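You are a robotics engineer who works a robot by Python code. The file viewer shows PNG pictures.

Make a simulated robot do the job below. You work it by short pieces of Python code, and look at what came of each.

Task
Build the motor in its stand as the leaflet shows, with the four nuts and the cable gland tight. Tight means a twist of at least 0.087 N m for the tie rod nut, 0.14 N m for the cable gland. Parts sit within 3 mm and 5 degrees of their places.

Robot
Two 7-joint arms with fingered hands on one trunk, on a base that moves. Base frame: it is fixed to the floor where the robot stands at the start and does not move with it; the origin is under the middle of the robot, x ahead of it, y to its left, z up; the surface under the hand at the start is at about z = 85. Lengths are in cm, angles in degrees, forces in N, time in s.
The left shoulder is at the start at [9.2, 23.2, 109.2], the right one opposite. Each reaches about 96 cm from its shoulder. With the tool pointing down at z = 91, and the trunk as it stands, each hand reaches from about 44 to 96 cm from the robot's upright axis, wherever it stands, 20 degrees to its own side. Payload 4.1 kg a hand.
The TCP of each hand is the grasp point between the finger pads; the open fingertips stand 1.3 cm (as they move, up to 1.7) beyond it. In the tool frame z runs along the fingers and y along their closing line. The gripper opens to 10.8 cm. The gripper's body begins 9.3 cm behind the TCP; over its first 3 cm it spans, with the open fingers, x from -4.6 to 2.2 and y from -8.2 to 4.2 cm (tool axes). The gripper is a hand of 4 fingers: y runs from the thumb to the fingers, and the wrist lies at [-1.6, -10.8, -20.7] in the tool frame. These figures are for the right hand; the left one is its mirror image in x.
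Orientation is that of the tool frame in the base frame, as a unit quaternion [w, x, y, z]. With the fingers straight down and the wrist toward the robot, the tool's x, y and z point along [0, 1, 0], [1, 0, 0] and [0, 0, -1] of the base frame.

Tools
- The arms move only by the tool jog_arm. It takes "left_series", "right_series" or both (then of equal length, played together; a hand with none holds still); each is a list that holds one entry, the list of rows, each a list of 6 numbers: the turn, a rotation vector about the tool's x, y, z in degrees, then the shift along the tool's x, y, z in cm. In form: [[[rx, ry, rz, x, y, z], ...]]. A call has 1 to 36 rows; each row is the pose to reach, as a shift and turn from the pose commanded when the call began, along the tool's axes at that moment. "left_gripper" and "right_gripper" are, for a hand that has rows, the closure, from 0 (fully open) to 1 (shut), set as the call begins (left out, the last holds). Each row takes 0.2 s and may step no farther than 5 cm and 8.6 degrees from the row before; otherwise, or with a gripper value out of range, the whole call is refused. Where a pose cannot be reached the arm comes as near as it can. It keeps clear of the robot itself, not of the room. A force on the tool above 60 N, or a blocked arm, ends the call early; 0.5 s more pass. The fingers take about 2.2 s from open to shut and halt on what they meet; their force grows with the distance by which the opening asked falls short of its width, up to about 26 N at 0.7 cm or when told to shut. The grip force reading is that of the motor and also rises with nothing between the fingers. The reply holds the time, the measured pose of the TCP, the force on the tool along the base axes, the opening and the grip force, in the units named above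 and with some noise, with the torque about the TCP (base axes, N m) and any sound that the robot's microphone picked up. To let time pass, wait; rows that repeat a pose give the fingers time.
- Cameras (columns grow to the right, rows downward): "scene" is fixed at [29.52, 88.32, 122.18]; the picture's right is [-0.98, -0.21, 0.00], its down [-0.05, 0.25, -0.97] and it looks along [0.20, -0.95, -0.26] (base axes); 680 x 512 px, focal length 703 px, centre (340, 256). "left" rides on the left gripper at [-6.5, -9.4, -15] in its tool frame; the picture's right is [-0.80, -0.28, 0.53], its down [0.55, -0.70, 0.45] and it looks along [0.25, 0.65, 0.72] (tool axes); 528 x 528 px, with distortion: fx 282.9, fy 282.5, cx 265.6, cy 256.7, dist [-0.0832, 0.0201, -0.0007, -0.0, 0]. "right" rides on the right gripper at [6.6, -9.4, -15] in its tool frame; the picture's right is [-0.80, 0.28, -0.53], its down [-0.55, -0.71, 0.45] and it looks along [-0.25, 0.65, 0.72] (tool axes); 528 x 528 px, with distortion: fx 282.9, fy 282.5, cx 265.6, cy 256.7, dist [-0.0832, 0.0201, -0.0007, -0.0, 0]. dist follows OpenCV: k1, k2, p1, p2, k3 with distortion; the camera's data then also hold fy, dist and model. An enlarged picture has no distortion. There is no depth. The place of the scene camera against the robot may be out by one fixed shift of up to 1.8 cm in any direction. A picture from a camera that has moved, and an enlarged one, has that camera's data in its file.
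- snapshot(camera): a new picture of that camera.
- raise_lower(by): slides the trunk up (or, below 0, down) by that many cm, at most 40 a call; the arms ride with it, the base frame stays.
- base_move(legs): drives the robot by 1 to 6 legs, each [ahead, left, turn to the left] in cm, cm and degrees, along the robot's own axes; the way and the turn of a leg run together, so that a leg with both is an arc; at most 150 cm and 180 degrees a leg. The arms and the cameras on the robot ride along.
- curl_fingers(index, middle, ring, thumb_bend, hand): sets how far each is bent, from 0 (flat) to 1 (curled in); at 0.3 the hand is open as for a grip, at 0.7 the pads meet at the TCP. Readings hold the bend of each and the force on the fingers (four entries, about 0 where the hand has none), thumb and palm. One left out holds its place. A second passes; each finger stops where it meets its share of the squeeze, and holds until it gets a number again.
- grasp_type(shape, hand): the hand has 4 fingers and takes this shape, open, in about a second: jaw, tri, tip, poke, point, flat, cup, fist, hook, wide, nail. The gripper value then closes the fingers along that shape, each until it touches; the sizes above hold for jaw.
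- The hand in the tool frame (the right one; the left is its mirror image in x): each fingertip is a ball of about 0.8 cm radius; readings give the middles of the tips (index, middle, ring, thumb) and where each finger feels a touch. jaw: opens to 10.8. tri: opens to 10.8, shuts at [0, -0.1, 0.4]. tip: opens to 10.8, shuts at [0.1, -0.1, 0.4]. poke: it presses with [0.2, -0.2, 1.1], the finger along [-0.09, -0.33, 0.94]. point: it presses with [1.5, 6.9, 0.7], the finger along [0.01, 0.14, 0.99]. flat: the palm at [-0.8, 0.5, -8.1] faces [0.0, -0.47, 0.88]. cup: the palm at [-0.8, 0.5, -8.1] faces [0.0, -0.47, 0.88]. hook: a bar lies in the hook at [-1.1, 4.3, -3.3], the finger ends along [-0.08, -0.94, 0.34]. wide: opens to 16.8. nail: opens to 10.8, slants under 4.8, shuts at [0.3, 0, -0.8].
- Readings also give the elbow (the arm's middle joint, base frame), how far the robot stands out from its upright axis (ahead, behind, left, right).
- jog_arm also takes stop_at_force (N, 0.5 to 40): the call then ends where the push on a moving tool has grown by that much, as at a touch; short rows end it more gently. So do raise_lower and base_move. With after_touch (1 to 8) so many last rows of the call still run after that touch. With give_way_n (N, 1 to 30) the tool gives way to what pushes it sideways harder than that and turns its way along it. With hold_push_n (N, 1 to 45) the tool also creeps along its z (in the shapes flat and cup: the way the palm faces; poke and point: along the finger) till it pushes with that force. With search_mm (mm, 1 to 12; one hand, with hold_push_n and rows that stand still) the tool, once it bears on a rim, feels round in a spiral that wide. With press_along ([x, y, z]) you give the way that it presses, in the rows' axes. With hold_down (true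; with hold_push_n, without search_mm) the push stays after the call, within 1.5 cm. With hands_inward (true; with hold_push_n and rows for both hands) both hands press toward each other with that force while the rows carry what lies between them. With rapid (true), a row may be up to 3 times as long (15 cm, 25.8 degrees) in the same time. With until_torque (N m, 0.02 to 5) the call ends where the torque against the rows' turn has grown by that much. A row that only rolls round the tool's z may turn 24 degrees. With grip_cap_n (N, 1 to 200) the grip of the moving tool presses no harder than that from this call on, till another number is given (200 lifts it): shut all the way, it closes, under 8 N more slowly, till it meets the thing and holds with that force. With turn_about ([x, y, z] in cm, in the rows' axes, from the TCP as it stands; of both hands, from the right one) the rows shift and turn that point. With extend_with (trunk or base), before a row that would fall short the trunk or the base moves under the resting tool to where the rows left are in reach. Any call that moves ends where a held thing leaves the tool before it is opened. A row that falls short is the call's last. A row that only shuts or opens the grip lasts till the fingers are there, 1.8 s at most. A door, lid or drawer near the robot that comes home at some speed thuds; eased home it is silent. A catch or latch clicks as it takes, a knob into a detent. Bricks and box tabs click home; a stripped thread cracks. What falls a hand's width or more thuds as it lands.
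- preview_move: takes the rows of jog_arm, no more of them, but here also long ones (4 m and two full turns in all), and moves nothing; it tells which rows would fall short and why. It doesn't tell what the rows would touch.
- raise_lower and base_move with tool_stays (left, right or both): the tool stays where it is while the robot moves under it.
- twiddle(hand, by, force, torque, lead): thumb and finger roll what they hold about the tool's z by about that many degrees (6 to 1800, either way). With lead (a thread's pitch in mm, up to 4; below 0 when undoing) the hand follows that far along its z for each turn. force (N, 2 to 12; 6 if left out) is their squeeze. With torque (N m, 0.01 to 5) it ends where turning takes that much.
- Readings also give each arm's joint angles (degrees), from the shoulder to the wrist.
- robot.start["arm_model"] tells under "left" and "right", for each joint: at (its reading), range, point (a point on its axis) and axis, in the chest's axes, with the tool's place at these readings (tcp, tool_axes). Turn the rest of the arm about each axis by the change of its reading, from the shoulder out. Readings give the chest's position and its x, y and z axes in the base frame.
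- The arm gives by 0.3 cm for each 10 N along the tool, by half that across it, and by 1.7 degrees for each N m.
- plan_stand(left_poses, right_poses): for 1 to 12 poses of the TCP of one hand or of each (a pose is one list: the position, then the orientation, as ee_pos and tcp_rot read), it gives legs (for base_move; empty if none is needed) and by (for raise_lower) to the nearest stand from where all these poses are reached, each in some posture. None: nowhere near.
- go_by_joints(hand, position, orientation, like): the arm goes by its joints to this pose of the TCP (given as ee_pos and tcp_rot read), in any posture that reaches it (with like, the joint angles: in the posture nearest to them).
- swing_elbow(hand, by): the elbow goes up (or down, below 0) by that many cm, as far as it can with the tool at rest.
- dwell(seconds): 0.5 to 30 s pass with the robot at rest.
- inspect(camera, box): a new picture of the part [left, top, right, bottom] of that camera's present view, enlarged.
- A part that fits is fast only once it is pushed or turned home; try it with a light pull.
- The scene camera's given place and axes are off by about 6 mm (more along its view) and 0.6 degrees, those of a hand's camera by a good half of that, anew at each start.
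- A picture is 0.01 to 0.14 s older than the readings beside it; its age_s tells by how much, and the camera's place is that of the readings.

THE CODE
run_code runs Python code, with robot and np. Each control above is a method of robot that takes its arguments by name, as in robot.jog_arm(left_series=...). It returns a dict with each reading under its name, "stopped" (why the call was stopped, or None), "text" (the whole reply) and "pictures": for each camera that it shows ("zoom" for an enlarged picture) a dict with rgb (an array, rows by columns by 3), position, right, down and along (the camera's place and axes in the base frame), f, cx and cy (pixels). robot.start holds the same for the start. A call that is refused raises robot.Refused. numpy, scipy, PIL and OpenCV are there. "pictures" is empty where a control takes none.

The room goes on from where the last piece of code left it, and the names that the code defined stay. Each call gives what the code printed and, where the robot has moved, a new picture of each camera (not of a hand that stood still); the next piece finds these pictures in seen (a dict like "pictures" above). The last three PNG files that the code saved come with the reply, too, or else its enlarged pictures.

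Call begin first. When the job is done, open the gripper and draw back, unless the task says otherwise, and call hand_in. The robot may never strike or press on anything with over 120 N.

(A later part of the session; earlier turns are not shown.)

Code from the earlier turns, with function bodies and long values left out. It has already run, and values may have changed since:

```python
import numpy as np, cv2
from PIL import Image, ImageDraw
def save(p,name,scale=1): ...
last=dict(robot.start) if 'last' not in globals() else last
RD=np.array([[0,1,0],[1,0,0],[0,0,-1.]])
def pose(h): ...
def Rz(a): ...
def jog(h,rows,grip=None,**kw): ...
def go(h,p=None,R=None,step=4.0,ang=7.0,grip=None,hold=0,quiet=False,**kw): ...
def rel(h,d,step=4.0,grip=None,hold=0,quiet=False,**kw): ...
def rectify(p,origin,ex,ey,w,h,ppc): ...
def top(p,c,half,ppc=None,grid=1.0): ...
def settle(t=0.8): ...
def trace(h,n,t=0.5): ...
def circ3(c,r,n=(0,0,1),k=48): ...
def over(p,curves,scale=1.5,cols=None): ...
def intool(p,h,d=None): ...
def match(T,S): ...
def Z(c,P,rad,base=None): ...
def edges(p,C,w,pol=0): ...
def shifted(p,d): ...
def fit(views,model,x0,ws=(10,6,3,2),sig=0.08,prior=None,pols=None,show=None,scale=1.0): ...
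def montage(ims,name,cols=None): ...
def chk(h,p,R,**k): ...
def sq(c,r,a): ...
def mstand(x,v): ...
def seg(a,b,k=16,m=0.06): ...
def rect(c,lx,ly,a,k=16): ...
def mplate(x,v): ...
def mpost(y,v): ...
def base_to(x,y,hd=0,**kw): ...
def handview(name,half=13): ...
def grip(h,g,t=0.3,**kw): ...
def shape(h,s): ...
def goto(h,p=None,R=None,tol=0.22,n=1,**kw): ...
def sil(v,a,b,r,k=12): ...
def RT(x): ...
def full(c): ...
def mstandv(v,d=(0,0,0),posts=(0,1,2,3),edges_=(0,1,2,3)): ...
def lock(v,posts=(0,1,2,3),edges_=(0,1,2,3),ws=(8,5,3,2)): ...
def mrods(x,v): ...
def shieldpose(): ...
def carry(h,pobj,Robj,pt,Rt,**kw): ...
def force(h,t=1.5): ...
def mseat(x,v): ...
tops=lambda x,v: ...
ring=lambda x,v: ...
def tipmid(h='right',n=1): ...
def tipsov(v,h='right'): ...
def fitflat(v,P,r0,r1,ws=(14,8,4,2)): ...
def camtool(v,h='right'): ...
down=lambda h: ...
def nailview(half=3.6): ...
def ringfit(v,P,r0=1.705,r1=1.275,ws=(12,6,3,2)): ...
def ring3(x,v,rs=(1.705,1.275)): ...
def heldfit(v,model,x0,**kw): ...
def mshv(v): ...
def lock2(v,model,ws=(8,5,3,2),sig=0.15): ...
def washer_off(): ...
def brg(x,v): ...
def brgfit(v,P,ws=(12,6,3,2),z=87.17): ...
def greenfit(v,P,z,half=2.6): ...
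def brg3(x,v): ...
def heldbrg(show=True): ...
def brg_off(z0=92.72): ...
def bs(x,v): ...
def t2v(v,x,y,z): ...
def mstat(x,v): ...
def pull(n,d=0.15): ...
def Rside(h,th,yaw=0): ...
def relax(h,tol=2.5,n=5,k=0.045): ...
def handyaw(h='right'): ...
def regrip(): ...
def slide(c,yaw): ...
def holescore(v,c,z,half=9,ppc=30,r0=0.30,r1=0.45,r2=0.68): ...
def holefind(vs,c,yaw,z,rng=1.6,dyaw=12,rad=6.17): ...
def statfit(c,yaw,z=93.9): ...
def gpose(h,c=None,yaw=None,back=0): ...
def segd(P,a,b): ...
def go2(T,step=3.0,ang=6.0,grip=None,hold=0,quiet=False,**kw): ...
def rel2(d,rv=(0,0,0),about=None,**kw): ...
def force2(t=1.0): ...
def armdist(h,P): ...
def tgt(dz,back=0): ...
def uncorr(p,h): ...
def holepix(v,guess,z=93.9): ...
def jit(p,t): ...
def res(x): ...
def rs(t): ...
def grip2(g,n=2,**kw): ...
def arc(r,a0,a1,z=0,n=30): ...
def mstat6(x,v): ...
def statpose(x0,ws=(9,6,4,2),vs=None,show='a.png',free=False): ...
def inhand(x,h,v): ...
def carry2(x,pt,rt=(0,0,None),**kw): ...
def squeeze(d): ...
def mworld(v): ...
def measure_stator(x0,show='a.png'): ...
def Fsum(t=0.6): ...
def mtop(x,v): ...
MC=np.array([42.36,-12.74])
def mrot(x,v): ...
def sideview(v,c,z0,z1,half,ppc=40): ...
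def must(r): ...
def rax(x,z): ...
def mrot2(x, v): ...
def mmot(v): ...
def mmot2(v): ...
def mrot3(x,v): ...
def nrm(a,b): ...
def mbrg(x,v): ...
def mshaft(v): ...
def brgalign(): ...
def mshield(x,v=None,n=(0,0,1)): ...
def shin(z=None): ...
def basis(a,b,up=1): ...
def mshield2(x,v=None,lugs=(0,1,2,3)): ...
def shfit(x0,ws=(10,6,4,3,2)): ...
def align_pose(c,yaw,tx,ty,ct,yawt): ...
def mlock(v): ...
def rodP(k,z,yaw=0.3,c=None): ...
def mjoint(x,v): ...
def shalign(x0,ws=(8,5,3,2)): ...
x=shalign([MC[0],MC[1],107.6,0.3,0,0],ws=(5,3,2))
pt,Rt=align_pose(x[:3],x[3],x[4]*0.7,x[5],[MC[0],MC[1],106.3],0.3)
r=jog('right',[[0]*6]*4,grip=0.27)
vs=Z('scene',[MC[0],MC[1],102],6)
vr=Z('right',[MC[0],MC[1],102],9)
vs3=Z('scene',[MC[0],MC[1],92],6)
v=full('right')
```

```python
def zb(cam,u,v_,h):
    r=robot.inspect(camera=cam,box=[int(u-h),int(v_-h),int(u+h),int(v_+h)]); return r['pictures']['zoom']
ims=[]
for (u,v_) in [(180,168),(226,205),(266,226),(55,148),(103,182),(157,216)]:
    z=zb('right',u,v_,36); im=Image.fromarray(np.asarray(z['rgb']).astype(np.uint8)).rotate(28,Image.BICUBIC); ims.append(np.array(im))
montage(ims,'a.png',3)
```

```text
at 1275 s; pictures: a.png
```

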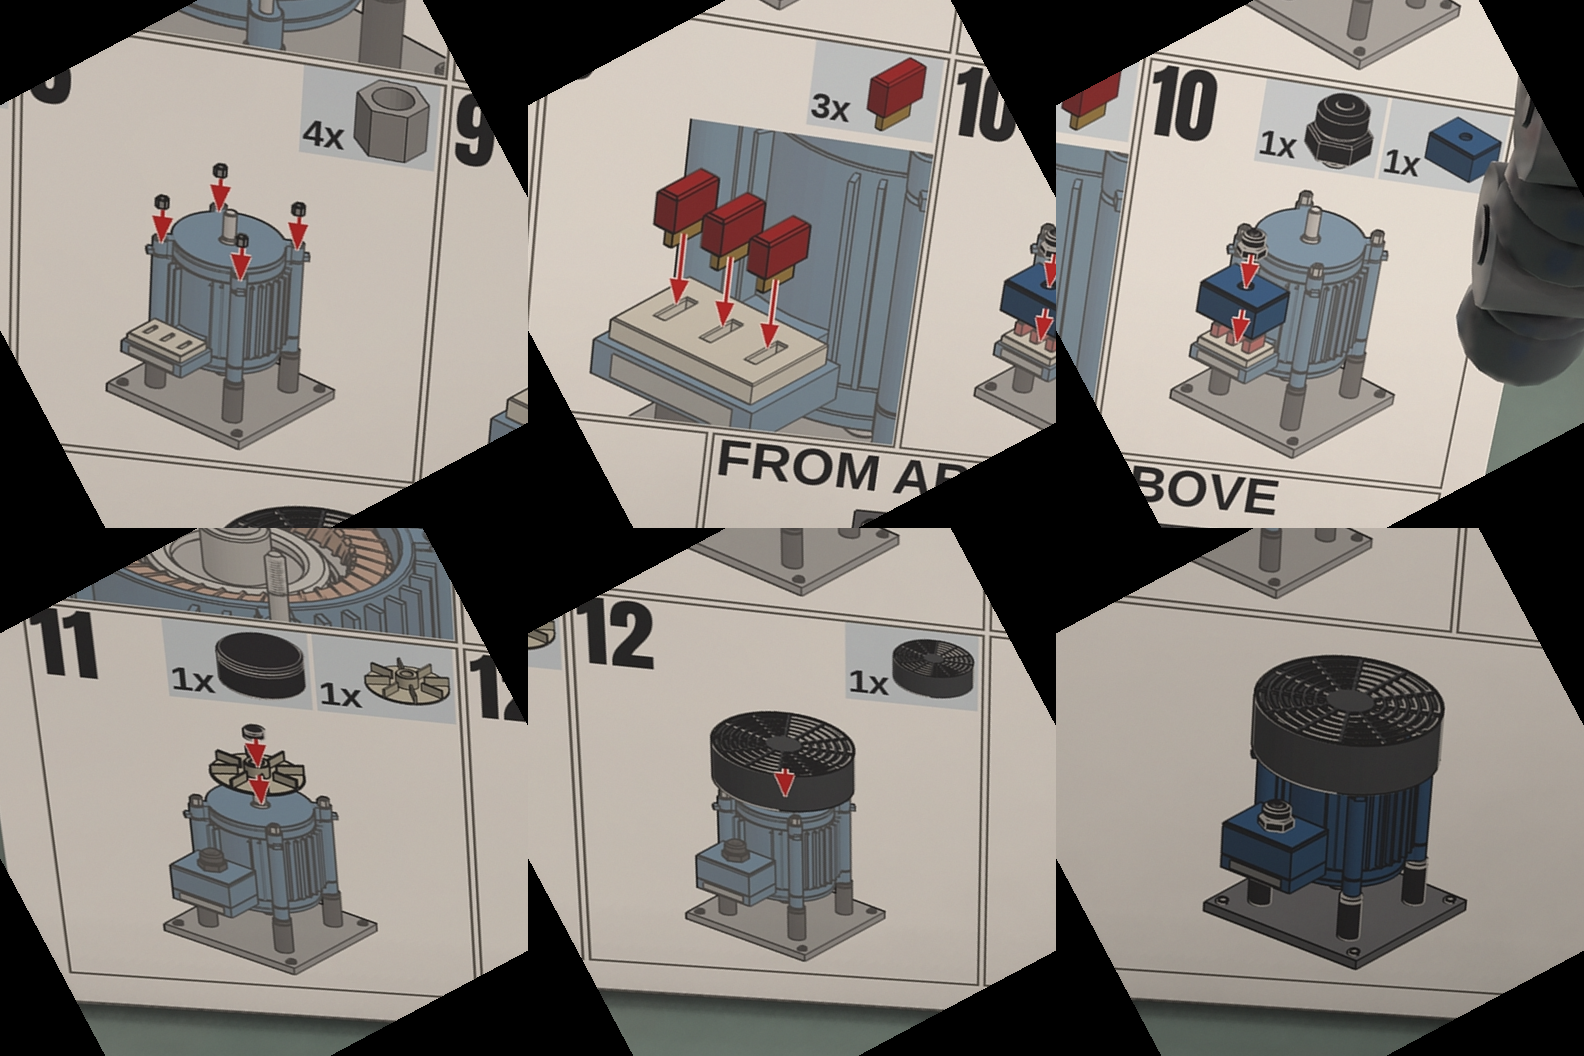

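```python
must(go('right',[40,0,118],RD,step=4)); base_to(-26,-20,0)
print(chk('right',[31,-58,87.5],RD),chk('right',[31,-43,87.5],RD),chk('right',[46.7,-8.4,105],RD),chk('right',[38,-17,105],RD))
must(go('right',[37,-57,116],RD,step=4)); must(go('right',[37,-57,101],RD,step=3)); settle(0.6)
vr=Z('right',[32,-52,86.5],13); vA=vr
montage([top(vr,[32,-52,86.9],12,40)],'a.png')
```

```text
right p [ 39.93  -0.22 118.09] z [ 0.   -0.01 -1.  ] y [1. 0. 0.] F [0.3, -0.5, -0.7] T [0.02, 0.0, 0.0] w 10.51 gf 0.0 ff [0.1, 0.0, 0.1, 0.1, 0.0, 0.0] stop: None
base [-25.61, -20.54, -0.2] None
chk [ 31.  -58.   87.5] q [ 40.  77. -79. 115.  18. -43.  85.] e0.00 m29 minz 86.3 elbow [ -3. -79. 124.]
chk [ 31.  -43.   87.5] q [ 47.  61. -84. 120.  16. -64.  92.] e0.00 m24 minz 86.3 elbow [  5. -73. 118.]
chk [ 46.7  -8.4 105. ] q [ 89.  17. -88.  80.  54. -71.  91.] e0.00 m40 minz 103.8 elbow [ 22. -41. 130.]
chk [ 38 -17 105] q [ 89.  34. -92. 110.  49. -76. 105.] e0.00 m34 minz 103.8 elbow [ 21. -51. 133.]
True True True True
right p [ 36.62 -56.54 115.81] z [-0.  0. -1.] y [ 1.  0. -0.] F [0.9, 0.5, -0.4] T [-0.03, -0.01, 0.0] w 10.51 gf 0.0 ff [0.1, 0.0, 0.0, 0.0, 0.1, 0.0] stop: None
right p [ 37.25 -57.51 101.25] z [ 0.  0. -1.] y [ 1.   -0.01  0.  ] F [0.8, -0.1, -0.7] T [0.02, -0.02, -0.01] w 10.51 gf 0.2 ff [0.0, 0.1, 0.1, 0.0, 0.1, 0.0] stop: None
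at 1284 s; pictures: scene, right, left, a.png
```

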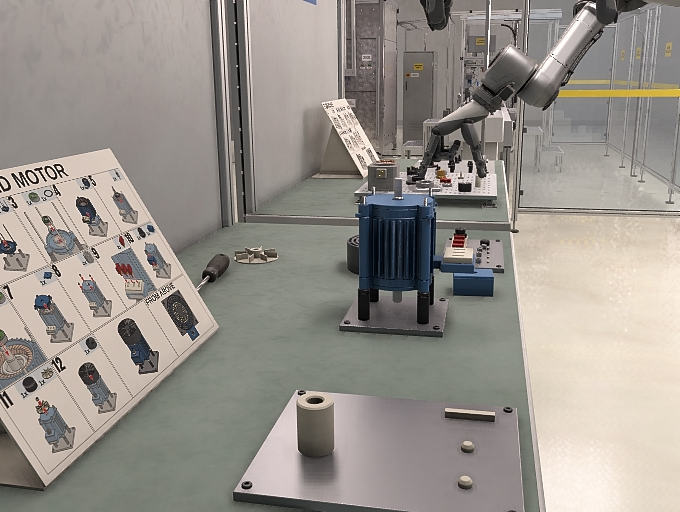

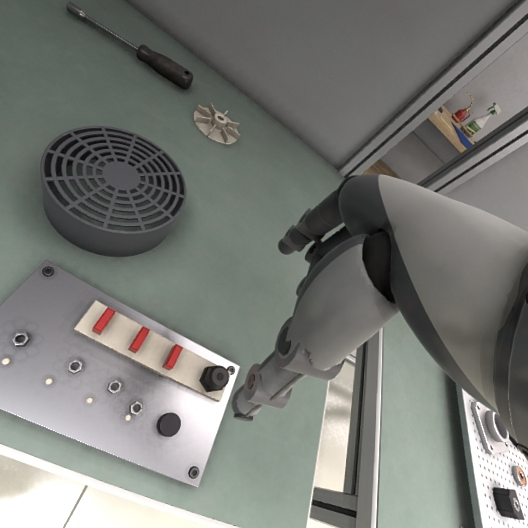

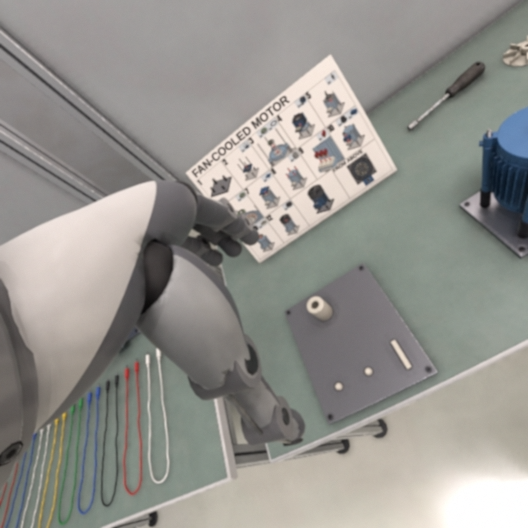

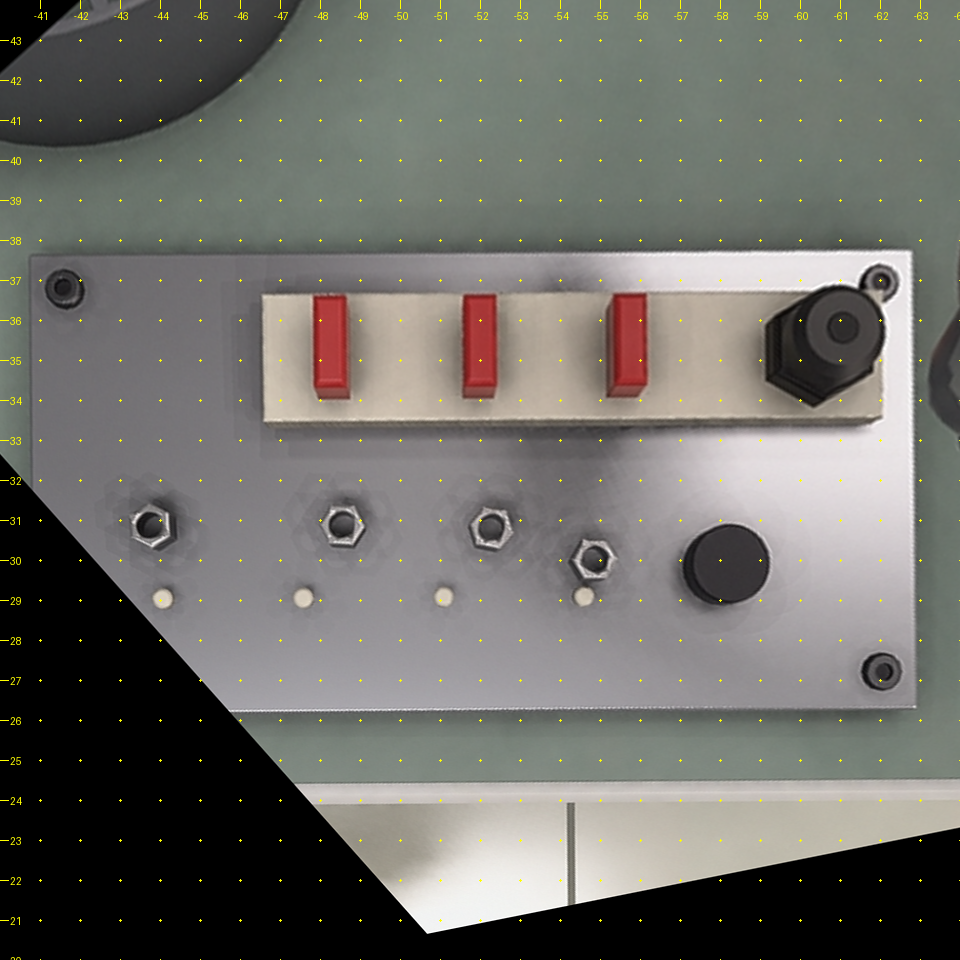

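```python
NU=[np.array(a) for a in ([30.85,-43.8],[30.85,-48.55],[30.8,-52.3],[30.0,-54.85])]
va=[Z('right',np.r_[n,86.6],2.6) for n in NU]
must(go('right',[41,-60,92.5],RD,step=2)); settle(0.6)
print(full('right')['position'])
must(go('right',[35,-49,94],RD,step=2)); settle(0.6)
vb=[Z('right',np.r_[n,86.6],2.6) for n in NU]
montage([v['rgb'] for v in va+vb],'a.png',4)
print(va[0]['position'],vb[0]['position'])
```

```text
right p [ 41.11 -59.9   92.38] z [-0.01  0.   -1.  ] y [ 1.    0.   -0.01] F [-0.3, -0.3, 0.2] T [0.0, 0.04, -0.01] w 10.51 gf 0.0 ff [0.0, 0.0, 0.1, 0.2, 0.0, 0.0] stop: None
[ 30.92 -53.35 107.58]
right p [ 34.86 -48.89  93.94] z [ 0. -0. -1.] y [1. 0. 0.] F [0.5, 0.5, -0.4] T [-0.01, -0.01, -0.02] w 10.51 gf 0.1 ff [0.1, 0.1, 0.1, 0.1, 0.0, 0.0] stop: None
[ 27.18 -50.72 116.14] [ 24.59 -42.41 109.04]
at 1289 s; pictures: scene, right, a.png
```

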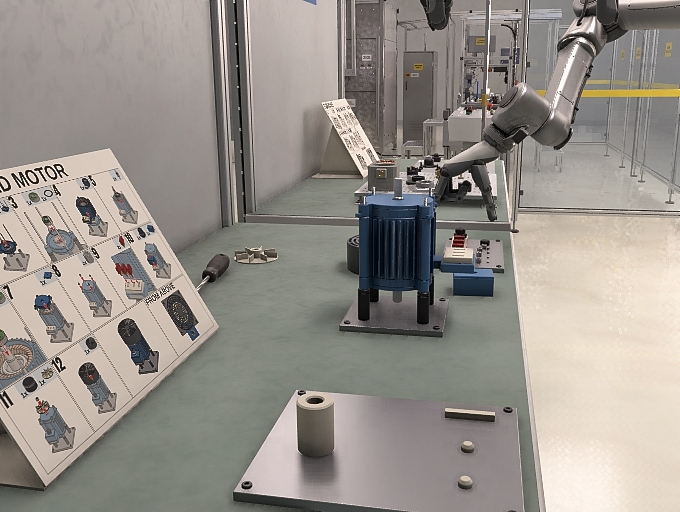

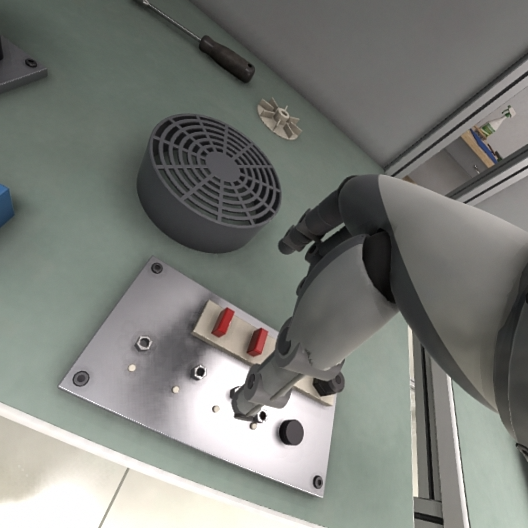

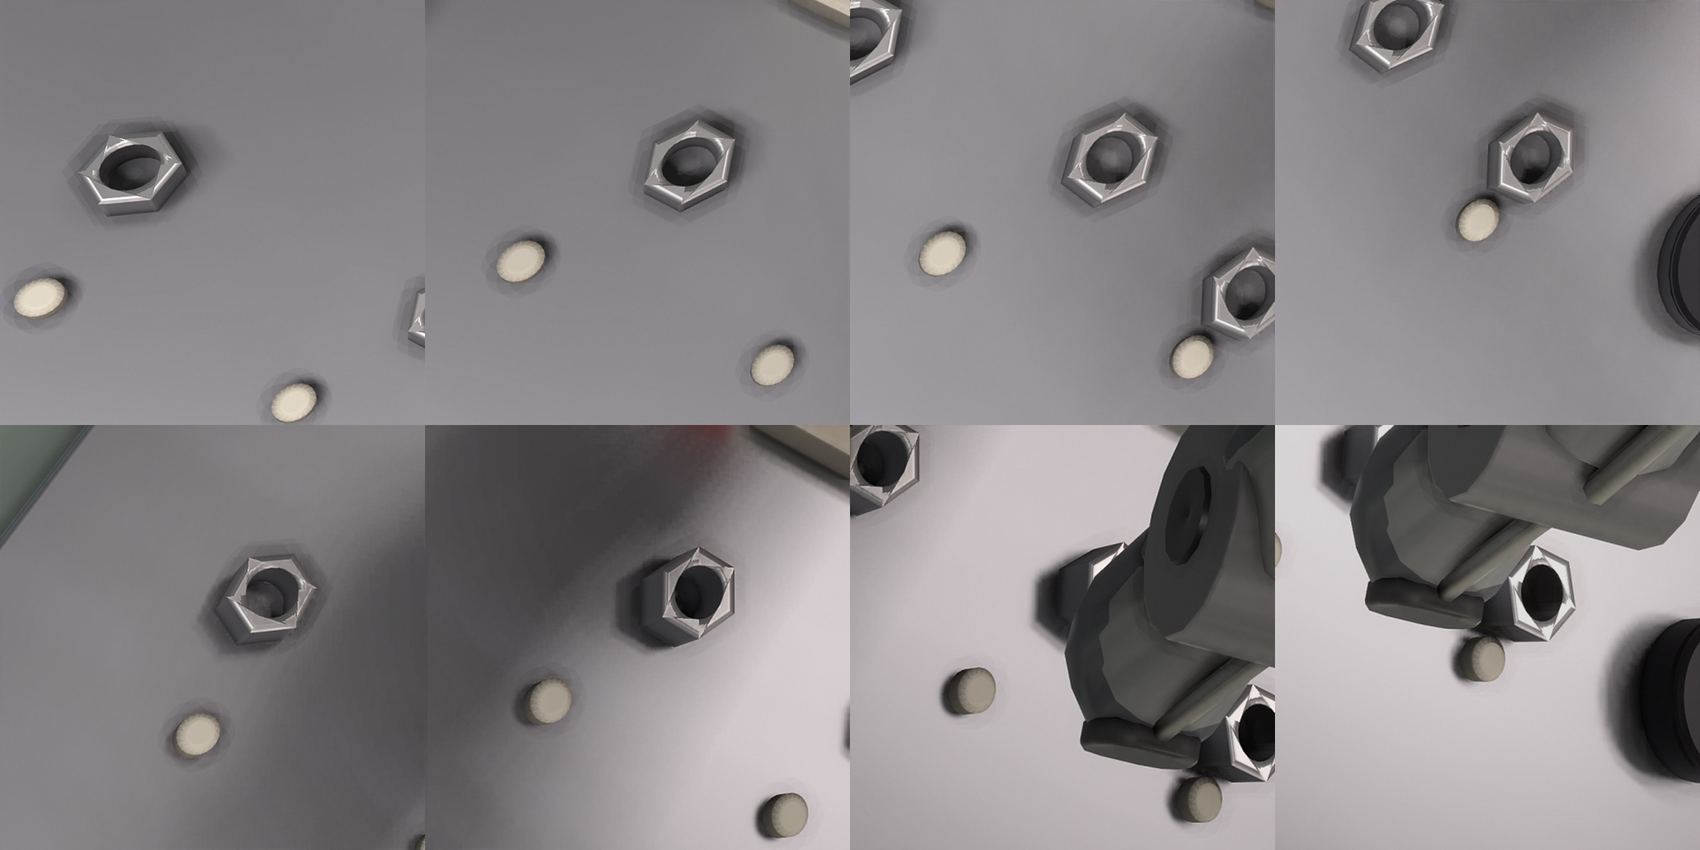

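```python
def hexa(c,af,yaw,n=(0,0,1),k=6):
    # yaw = direction of a flat's normal
    Rr=af/np.sqrt(3); V=[np.array(c)+Rr*np.array([np.cos(a),np.sin(a),0]) for a in np.radians(yaw+30+60*np.arange(7))]
    return [np.linspace(V[i],V[i+1],k) for i in range(6)]
ims=[top(v,np.r_[n,86.95],1.5,140,0.5) for v,n in zip(va+vb,NU+NU)]
montage(ims,'a.png',4)
```

```text
at 1289 s; pictures: a.png
```

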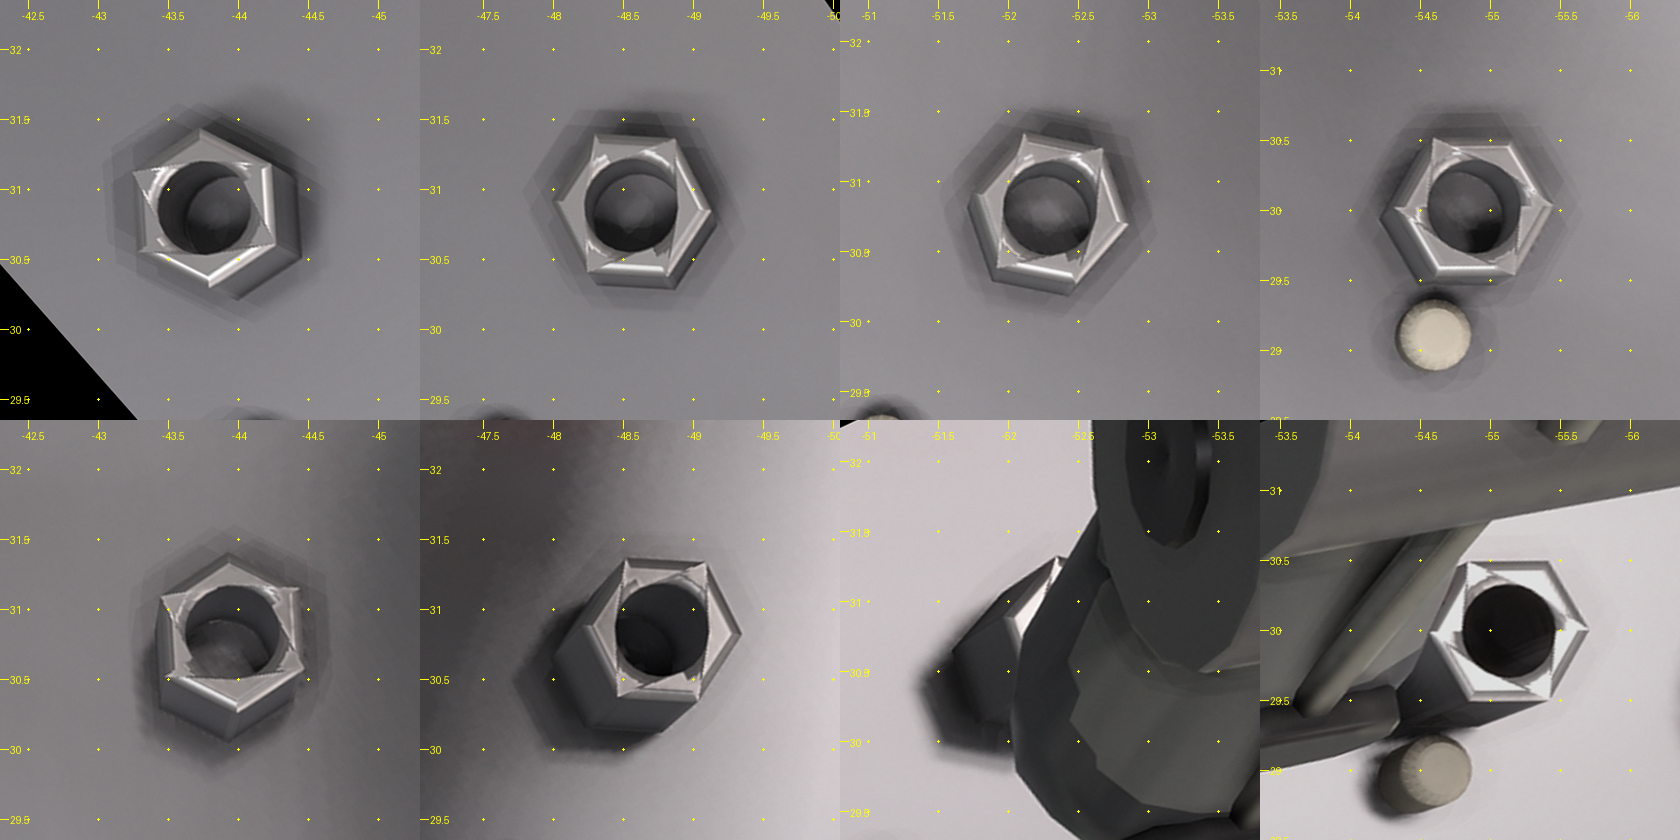

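```python
must(go('right',[33,-40,112],RD,step=3)); must(go('right',[36,2,112],RD,step=4))
ims=[]
for s in ('nail','tip'):
    shape('right',s)
    for g in (0.81,0.905):
        grip('right',g,0.8); p=pose('right')[0]
        vs=Z('scene',p+[0,0,1.5],4.5); ims.append(sideview(vs,p,p[2]-2,p[2]+5,3.5,60)); print(p)
        ims.append(Z('right',p,2.5)['rgb'])
montage(ims,'a.png',4)
```

```text
right p [ 33.06 -40.18 112.01] z [ 0.01 -0.01 -1.  ] y [1.   0.   0.01] F [-0.4, 0.6, -0.4] T [0.04, 0.02, 0.0] w 10.51 gf 0.1 ff [0.0, 0.1, 0.0, 0.0, 0.0, 0.1] stop: None
right p [ 35.92   2.14 112.47] z [-0.01  0.   -1.  ] y [ 1.   -0.   -0.01] F [0.3, -0.2, 0.2] T [0.0, 0.01, -0.03] w 10.51 gf 0.1 ff [0.0, 0.1, 0.0, 0.0, 0.0, 0.0] stop: None
grip 0.81 w 2.02 gf 0.0 ff [0.1, 0.0, 0.1, 0.0, 0.0, 0.0] tips [[0.29, 1.84, -0.65], [-1.01, -0.37, -5.11], [-2.72, -0.85, -6.0], [0.0, -1.94, -0.79]] F [0.2, 0.5, -0.4]
[ 36.08   2.16 112.46]
grip 0.905 w 1.09 gf 0.1 ff [0.0, 0.0, 0.0, 0.0, 0.0, 0.0] tips [[0.23, 1.4, -0.72], [-1.06, -0.44, -5.1], [-2.68, -0.82, -6.03], [0.11, -1.39, -0.88]] F [-0.6, -0.2, -0.5]
[ 36.07   2.16 112.46]
grip 0.81 w 2.07 gf 0.0 ff [0.0, 0.0, 0.0, 0.1, 0.0, 0.0] tips [[-0.04, 1.72, 0.43], [-0.95, -0.41, -5.15], [-2.76, -0.74, -5.88], [-0.11, -1.93, 0.26]] F [-0.2, 0.5, -0.2]
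[ 36.07   2.16 112.46]
grip 0.905 w 1.11 gf 0.2 ff [0.1, 0.1, 0.0, 0.0, 0.0, 0.0] tips [[0.07, 1.34, 0.35], [-0.88, -0.39, -5.12], [-2.65, -0.77, -5.96], [0.04, -1.28, 0.34]] F [-0.2, 0.0, 0.1]
[ 36.07   2.16 112.46]
at 1306 s; pictures: scene, right, a.png
```

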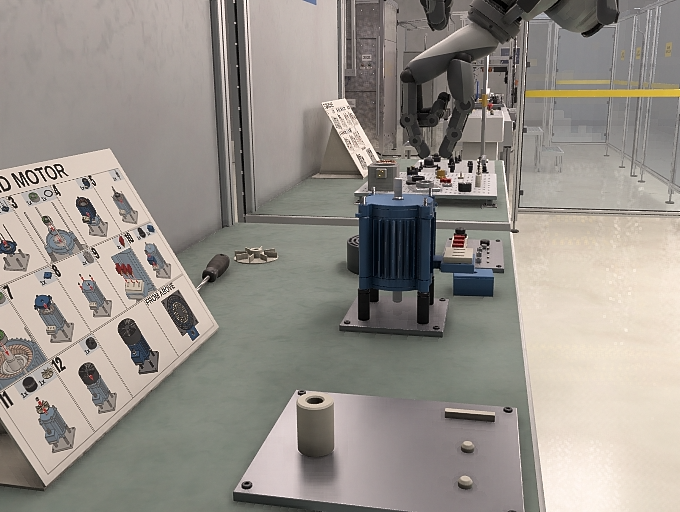

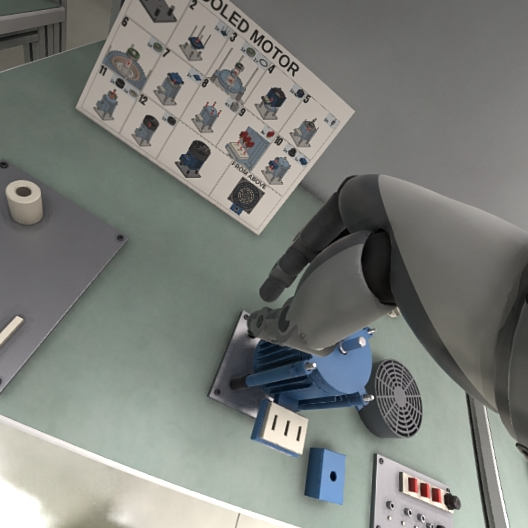

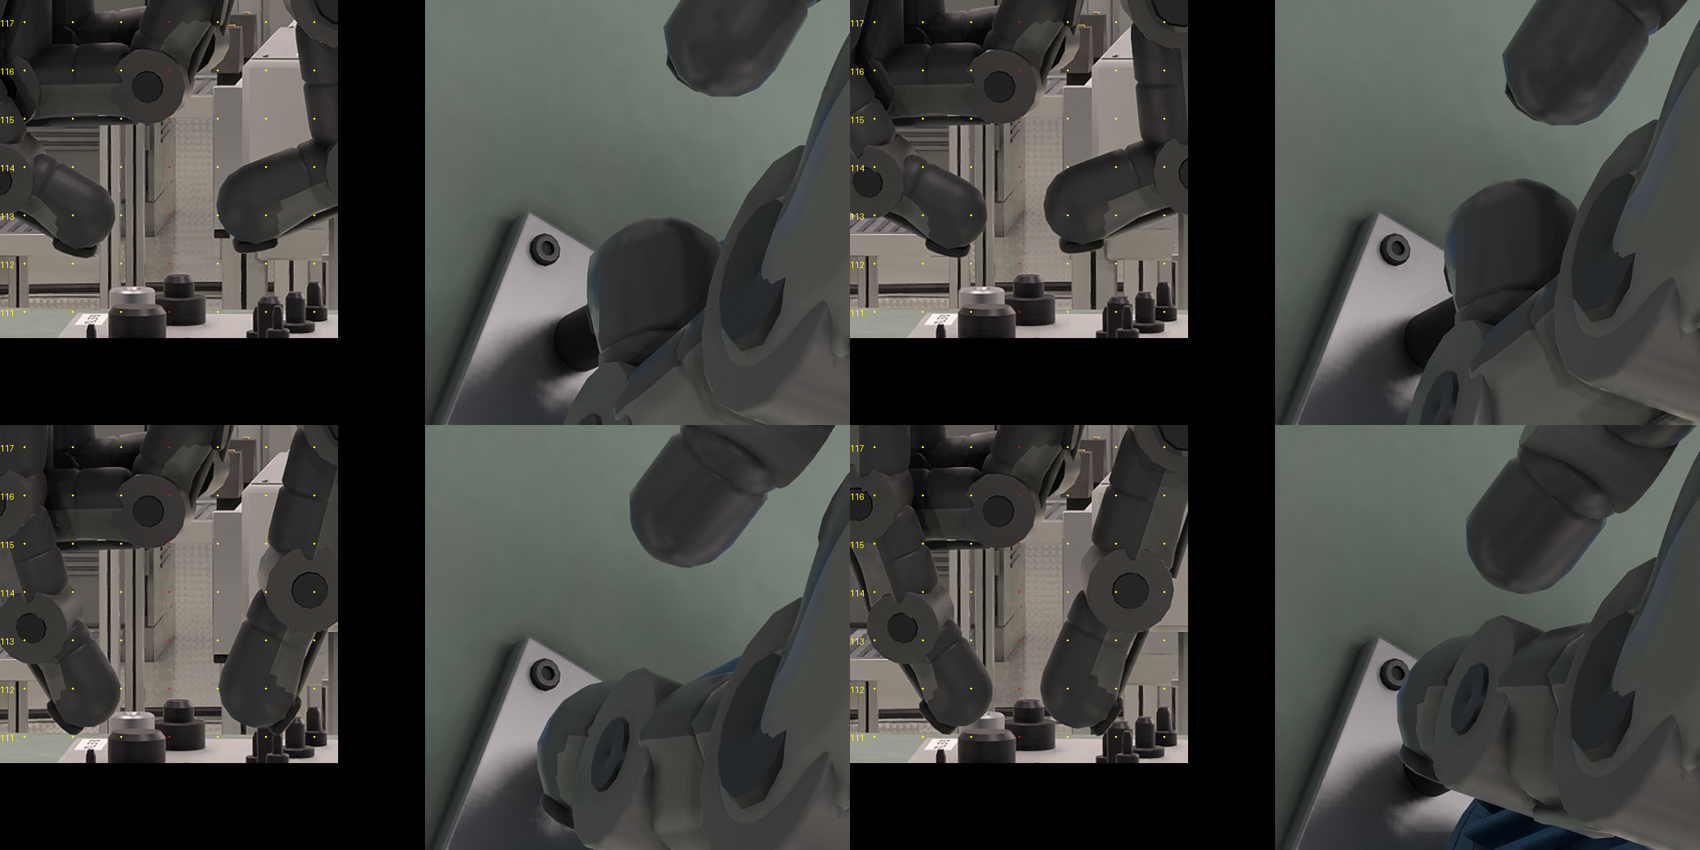

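```python
NU=[np.array(a) for a in ([30.86,-43.85,93.],[30.87,-48.66,58.],[30.79,-52.38,51.],[30.01,-54.96,62.])]
NZ=87.05
def mnut(c,yaw): return [circ3(c,0.325,k=20)]+hexa(c,0.98,yaw)
def nutmeas(n,z=NZ,show=True,ws=(14,9,5,3)):
    vr=Z('right',[n[0],n[1],z],2.2)
    # start from the darkest disc
    import cv2
    half,ppc=1.0,60; im=rectify(vr,np.array([n[0]+half,n[1]+half,z]),[0,-1,0],[-1,0,0],2*half,2*half,ppc).astype(float).mean(2)
    yy,xx=np.mgrid[-30:31,-30:31]; rr=np.hypot(xx,yy)/ppc; K=(rr<0.30)/np.sum(rr<0.30)-((rr>0.35)&(rr<0.47))/np.sum((rr>0.35)&(rr<0.47))
    S=cv2.filter2D(im,-1,K,borderType=cv2.BORDER_REPLICATE); S[:25]=S[-25:]=1e3; S[:,:25]=S[:,-25:]=1e3
    i,j=np.unravel_index(np.argmin(S),S.shape); c=[n[0]+half-i/ppc,n[1]+half-j/ppc]
    x=fit([vr],lambda x,v:mnut([x[0],x[1],z],x[2]),[c[0],c[1],n[2]],ws=(5,3,2),sig=0.001)
    pc,Rc=camtool(vr); t=Rc.T@(np.r_[x[:2],z]-pc); print('nut',x,'disc',np.round(c,2),'in tool',t,'TCP',pose('right')[0])
    if show: montage([over(vr,mnut([x[0],x[1],z],x[2]),1.2)],'n.png')
    return x,t,Rc
n=NU[0]; Rn=Rz(n[2])@RD
print(chk('right',[n[0],n[1],87.3],Rn))
grip('right',0.80)
must(go('right',[31,-40,112],RD,step=4)); must(go('right',[n[0],n[1],100],Rn,step=3,ang=8)); must(go('right',[n[0],n[1],89.3],Rn,step=2)); settle(0.6)
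x,t,Rc=nutmeas(n)
```

```text
chk [ 30.86 -43.85  87.3 ] q [ 57.  62. -77. 100. 111. -46. -61.] e0.00 m44 minz 86.1 elbow [  8. -72. 123.]
True
grip 0.8 w 2.25 gf 0.0 ff [0.0, 0.1, 0.1, 0.1, 0.0, 0.0] tips [[-0.03, 1.85, 0.41], [-0.88, -0.39, -5.12], [-2.65, -0.77, -5.96], [-0.11, -1.84, 0.26]] F [0.6, -0.3, -0.5]
right p [ 30.95 -40.19 111.55] z [ 0.  0. -1.] y [1. 0. 0.] F [-0.2, -1.1, -0.5] T [-0.02, 0.02, 0.02] w 2.25 gf 0.0 ff [0.0, 0.1, 0.1, 0.1, 0.0, 0.1] stop: None
right p [ 31.08 -43.77  99.98] z [-0.01  0.   -1.  ] y [-0.05  1.    0.  ] F [0.7, -0.2, 0.8] T [-0.01, 0.03, -0.02] w 2.25 gf 0.0 ff [0.0, 0.1, 0.0, 0.0, 0.0, 0.0] stop: None
right p [ 30.66 -43.97  89.82] z [ 0. -0. -1.] y [-0.05  1.   -0.  ] F [0.5, 0.3, 0.5] T [-0.02, 0.0, 0.02] w 2.25 gf 0.1 ff [0.0, 0.0, 0.0, 0.0, 0.1, 0.1] stop: None
nut [ 30.82 -43.57  92.14] disc [ 30.79 -43.6 ] in tool [-0.17  0.2   2.71] TCP [ 30.69 -43.93  89.82]
at 1316 s; pictures: scene, right, n.png
```

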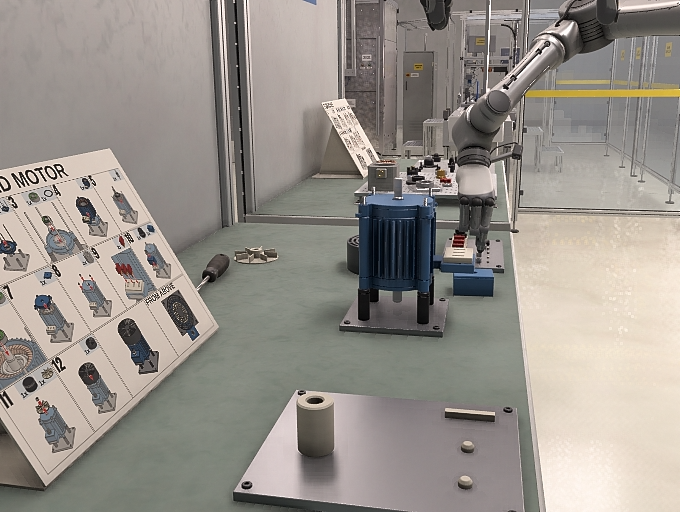

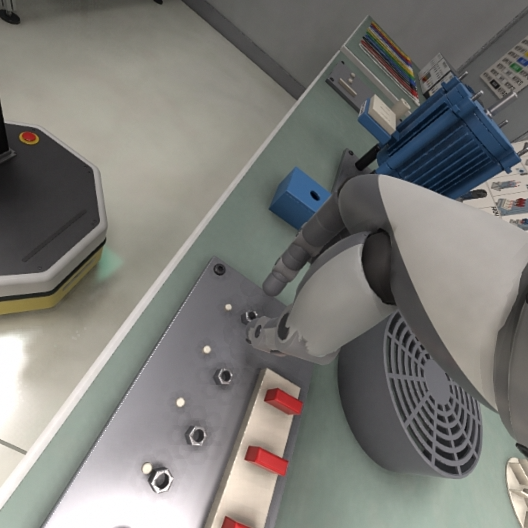

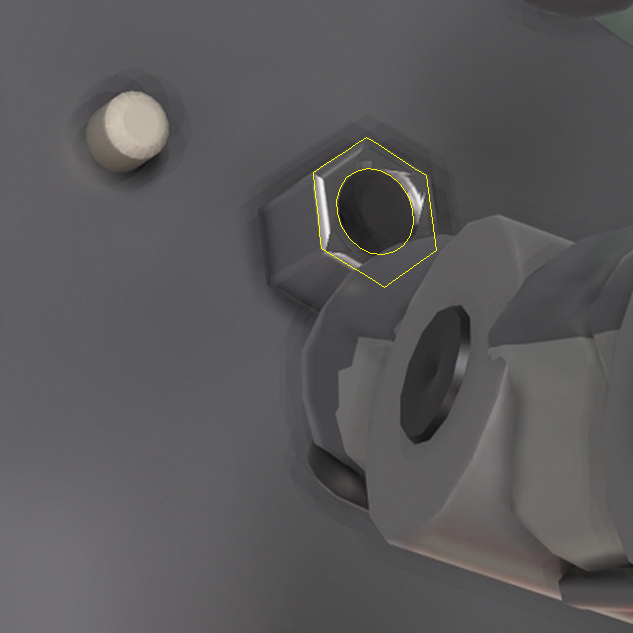

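```python
PC=np.array([0.03,0.0])
d=Rc@np.r_[t[:2]-PC,0]; must(rel('right',[d[0],d[1],-1.5],step=0.5)); settle(0.5)
x,t,Rc=nutmeas(x)
d=Rc@np.r_[t[:2]-PC,0]
r=rel('right',[d[0],d[1],-1.4],step=0.15,stop_at_force=2.0); force('right',0.5)
x,t,Rc=nutmeas(x)
```

```text
right p [ 30.99 -43.57  88.19] z [ 0. -0. -1.] y [-0.05  1.   -0.  ] F [-0.2, 1.0, -0.1] T [0.03, -0.04, 0.0] w 2.25 gf 0.1 ff [0.0, 0.1, 0.0, 0.0, 0.0, 0.0] stop: None
nut [ 30.63 -43.61  91.56] disc [ 30.61 -43.66] in tool [ 0.1  -0.1   1.04] TCP [ 30.99 -43.55  88.2 ]
right p [ 30.92 -43.68  87.39] z [ 0. -0. -1.] y [-0.05  1.   -0.  ] F [0.0, -1.1, 1.0] T [0.0, 0.01, 0.03] w 2.03 gf 0.0 ff [1.2, 0.1, 0.1, 0.0, 0.0, 0.0] stop: stopped in row 9 (right hand): the force on the tool changed by as much as was asked; the commanded pose now lies on the row's line, as far along as the tool got
right p [ 30.89 -43.68  87.34] Fmean [-0.4, -0.6, -0.2] T [0.02, 0.01, -0.03] ff [0.0, 0.0, 0.1, 0.0, 0.0, 0.0] w 2.26
nut [ 30.5  -43.6   91.18] disc [ 30.47 -43.64] in tool [ 0.18 -0.18  0.19] TCP [ 30.89 -43.68  87.34]
at 1320 s; pictures: scene, right, n.png
```

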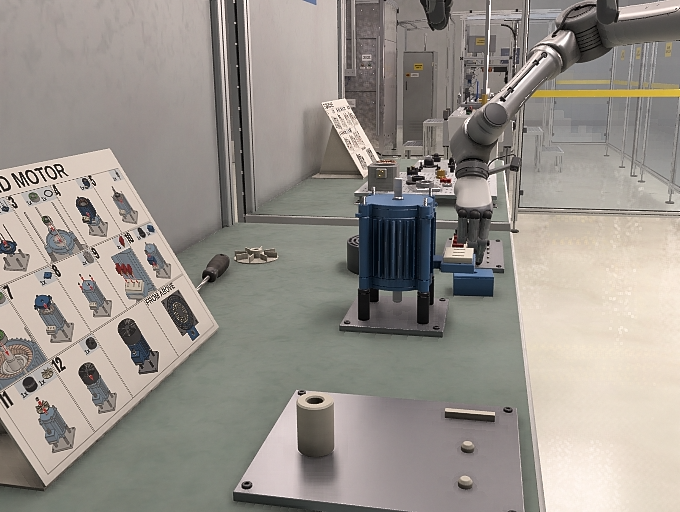

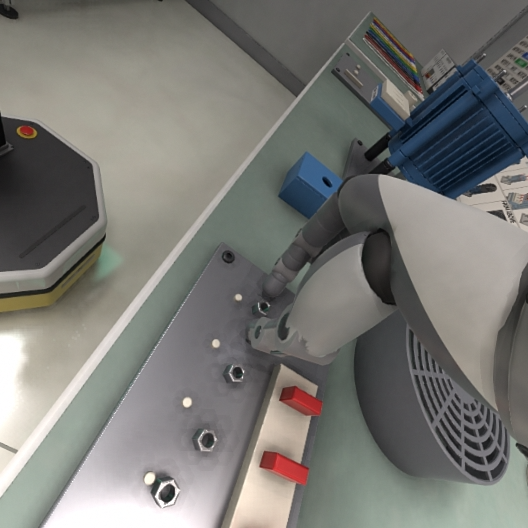

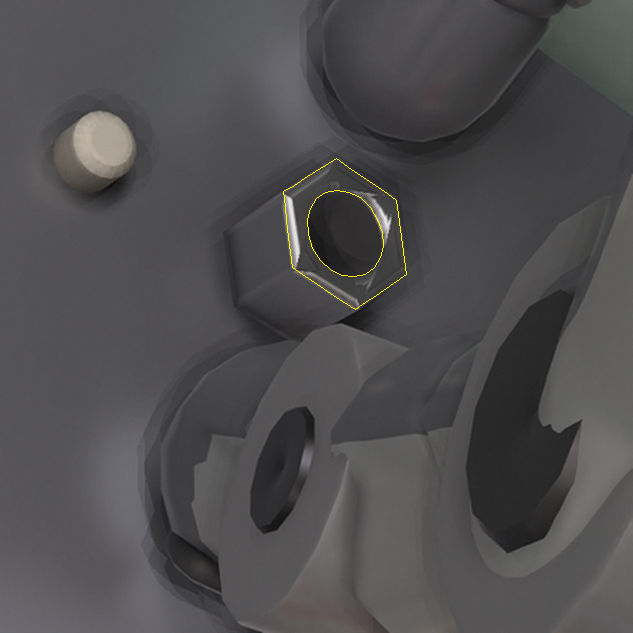

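```python
d=Rc@np.array([0.12,-0.1,0]); must(rel('right',[d[0],d[1],-0.05],step=0.3)); settle(0.5)
x,t,Rc=nutmeas(x,show=False)
r=jog('right',[[0]*6]*8,grip=1.0,grip_cap_n=5); force('right',0.8); print(last['right_fingertips'],last['right_touch'])
p,R=pose('right'); v1=Z('right',p,2.2)
must(rel('right',[0,0,2.0],step=0.3)); force('right',0.6); print(last['right_fingertips'],last['right_touch'])
p,R=pose('right'); v2=Z('right',p,2.2)
montage([v1['rgb'],v2['rgb']],'a.png')
```

```text
right p [ 30.82 -43.9   87.39] z [ 0. -0. -1.] y [-0.05  1.   -0.  ] F [1.2, 0.9, 3.6] T [0.11, 0.0, 0.01] w 2.17 gf 0.0 ff [3.2, 0.0, 0.1, 0.0, 0.0, 0.0] stop: None
nut [ 30.8  -43.74  90.06] disc [ 30.77 -43.78] in tool [ 0.07 -0.    0.32] TCP [ 30.82 -43.89  87.41]
right p [ 30.77 -43.89  87.41] Fmean [0.1, 0.7, 3.3] T [0.03, 0.0, -0.02] ff [7.4, 0.0, 0.1, 0.1, 5.5, 0.0] w 0.32
[[0.07, 0.96, 0.54], [-0.87, -0.23, -6.11], [-2.71, -0.58, -6.93], [0.06, -1.24, 0.39]] [[0.15, 0.51, 0.71], None, None, [0.16, -0.66, 0.5]]
right p [ 30.96 -43.81  88.53] z [ 0. -0. -1.] y [-0.05  1.   -0.  ] F [-0.4, -0.8, -0.7] T [0.0, -0.03, -0.07] w 0.18 gf 4.9 ff [0.0, 0.0, 0.0, 0.0, 0.1, 0.0] stop: stopped in row 6 (right hand): the held thing left the tool; the commanded pose is now the measured one
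Traceback (most recent call last):
  File "code144", line 5, in <module>
    must(rel('right',[0,0,2.0],step=0.3)); force('right',0.6); print(last['right_fingertips'],last['right_touch'])
    ~~~~^^^^^^^^^^^^^^^^^^^^^^^^^^^^^^^^^
  File "code100", line 3, in must
    if r['stopped']: raise RuntimeError(r['stopped'])
                     ^^^^^^^^^^^^^^^^^^^^^^^^^^^^^^^^
RuntimeError: stopped in row 6 (right hand): the held thing left the tool; the commanded pose is now the measured one
at 1326 s; pictures: scene, right, 1776_zoom.png, 1780_zoom.png
```

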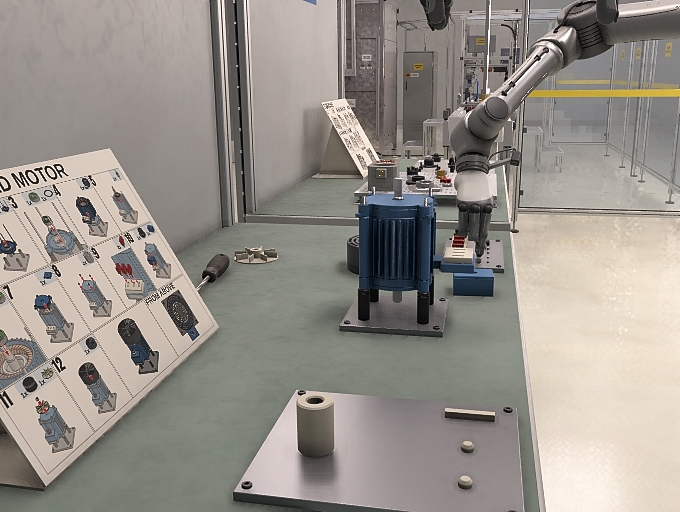

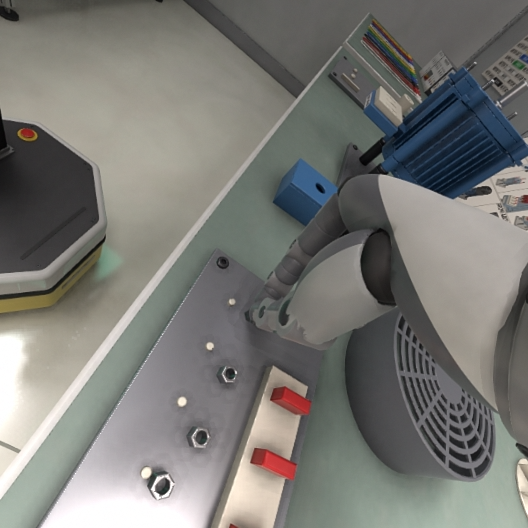

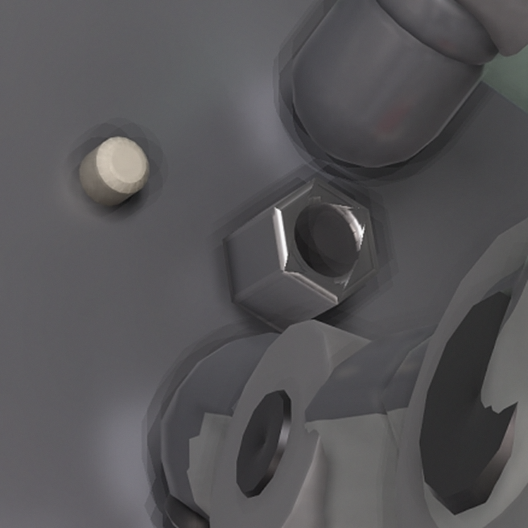

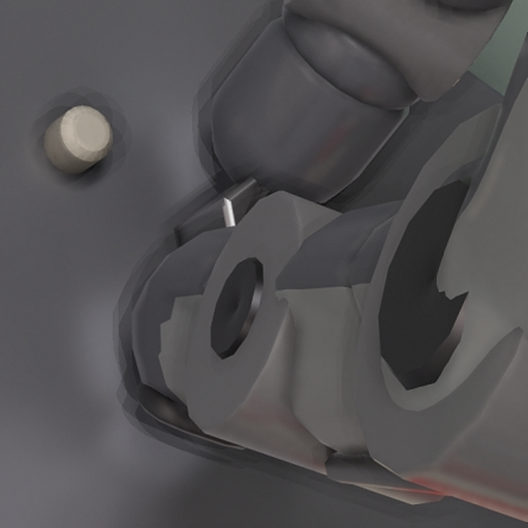

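```python
must(rel('right',[0,0,1.5],step=0.5)); grip('right',0.75)
x,t,Rc=nutmeas(NU[0])
```

```text
right p [ 30.85 -43.93  90.01] z [ 0. -0. -1.] y [-0.05  1.   -0.  ] F [0.7, 0.1, 0.2] T [0.0, 0.02, 0.0] w 0.02 gf 5.0 ff [0.0, 0.0, 0.1, 0.0, 0.0, 0.1] stop: None
grip 0.75 w 2.64 gf 0.0 ff [0.0, 0.0, 0.0, 0.1, 0.0, 0.2] tips [[-0.01, 2.0, 0.44], [-0.94, -0.45, -5.12], [-2.74, -0.69, -5.95], [-0.04, -2.21, 0.31]] F [-0.3, -0.7, 0.2]
nut [ 30.81 -43.73  93.85] disc [ 30.78 -43.77] in tool [ 0.05 -0.08  2.79] TCP [ 30.87 -43.91  90.04]
at 1329 s; pictures: scene, right, n.png
```

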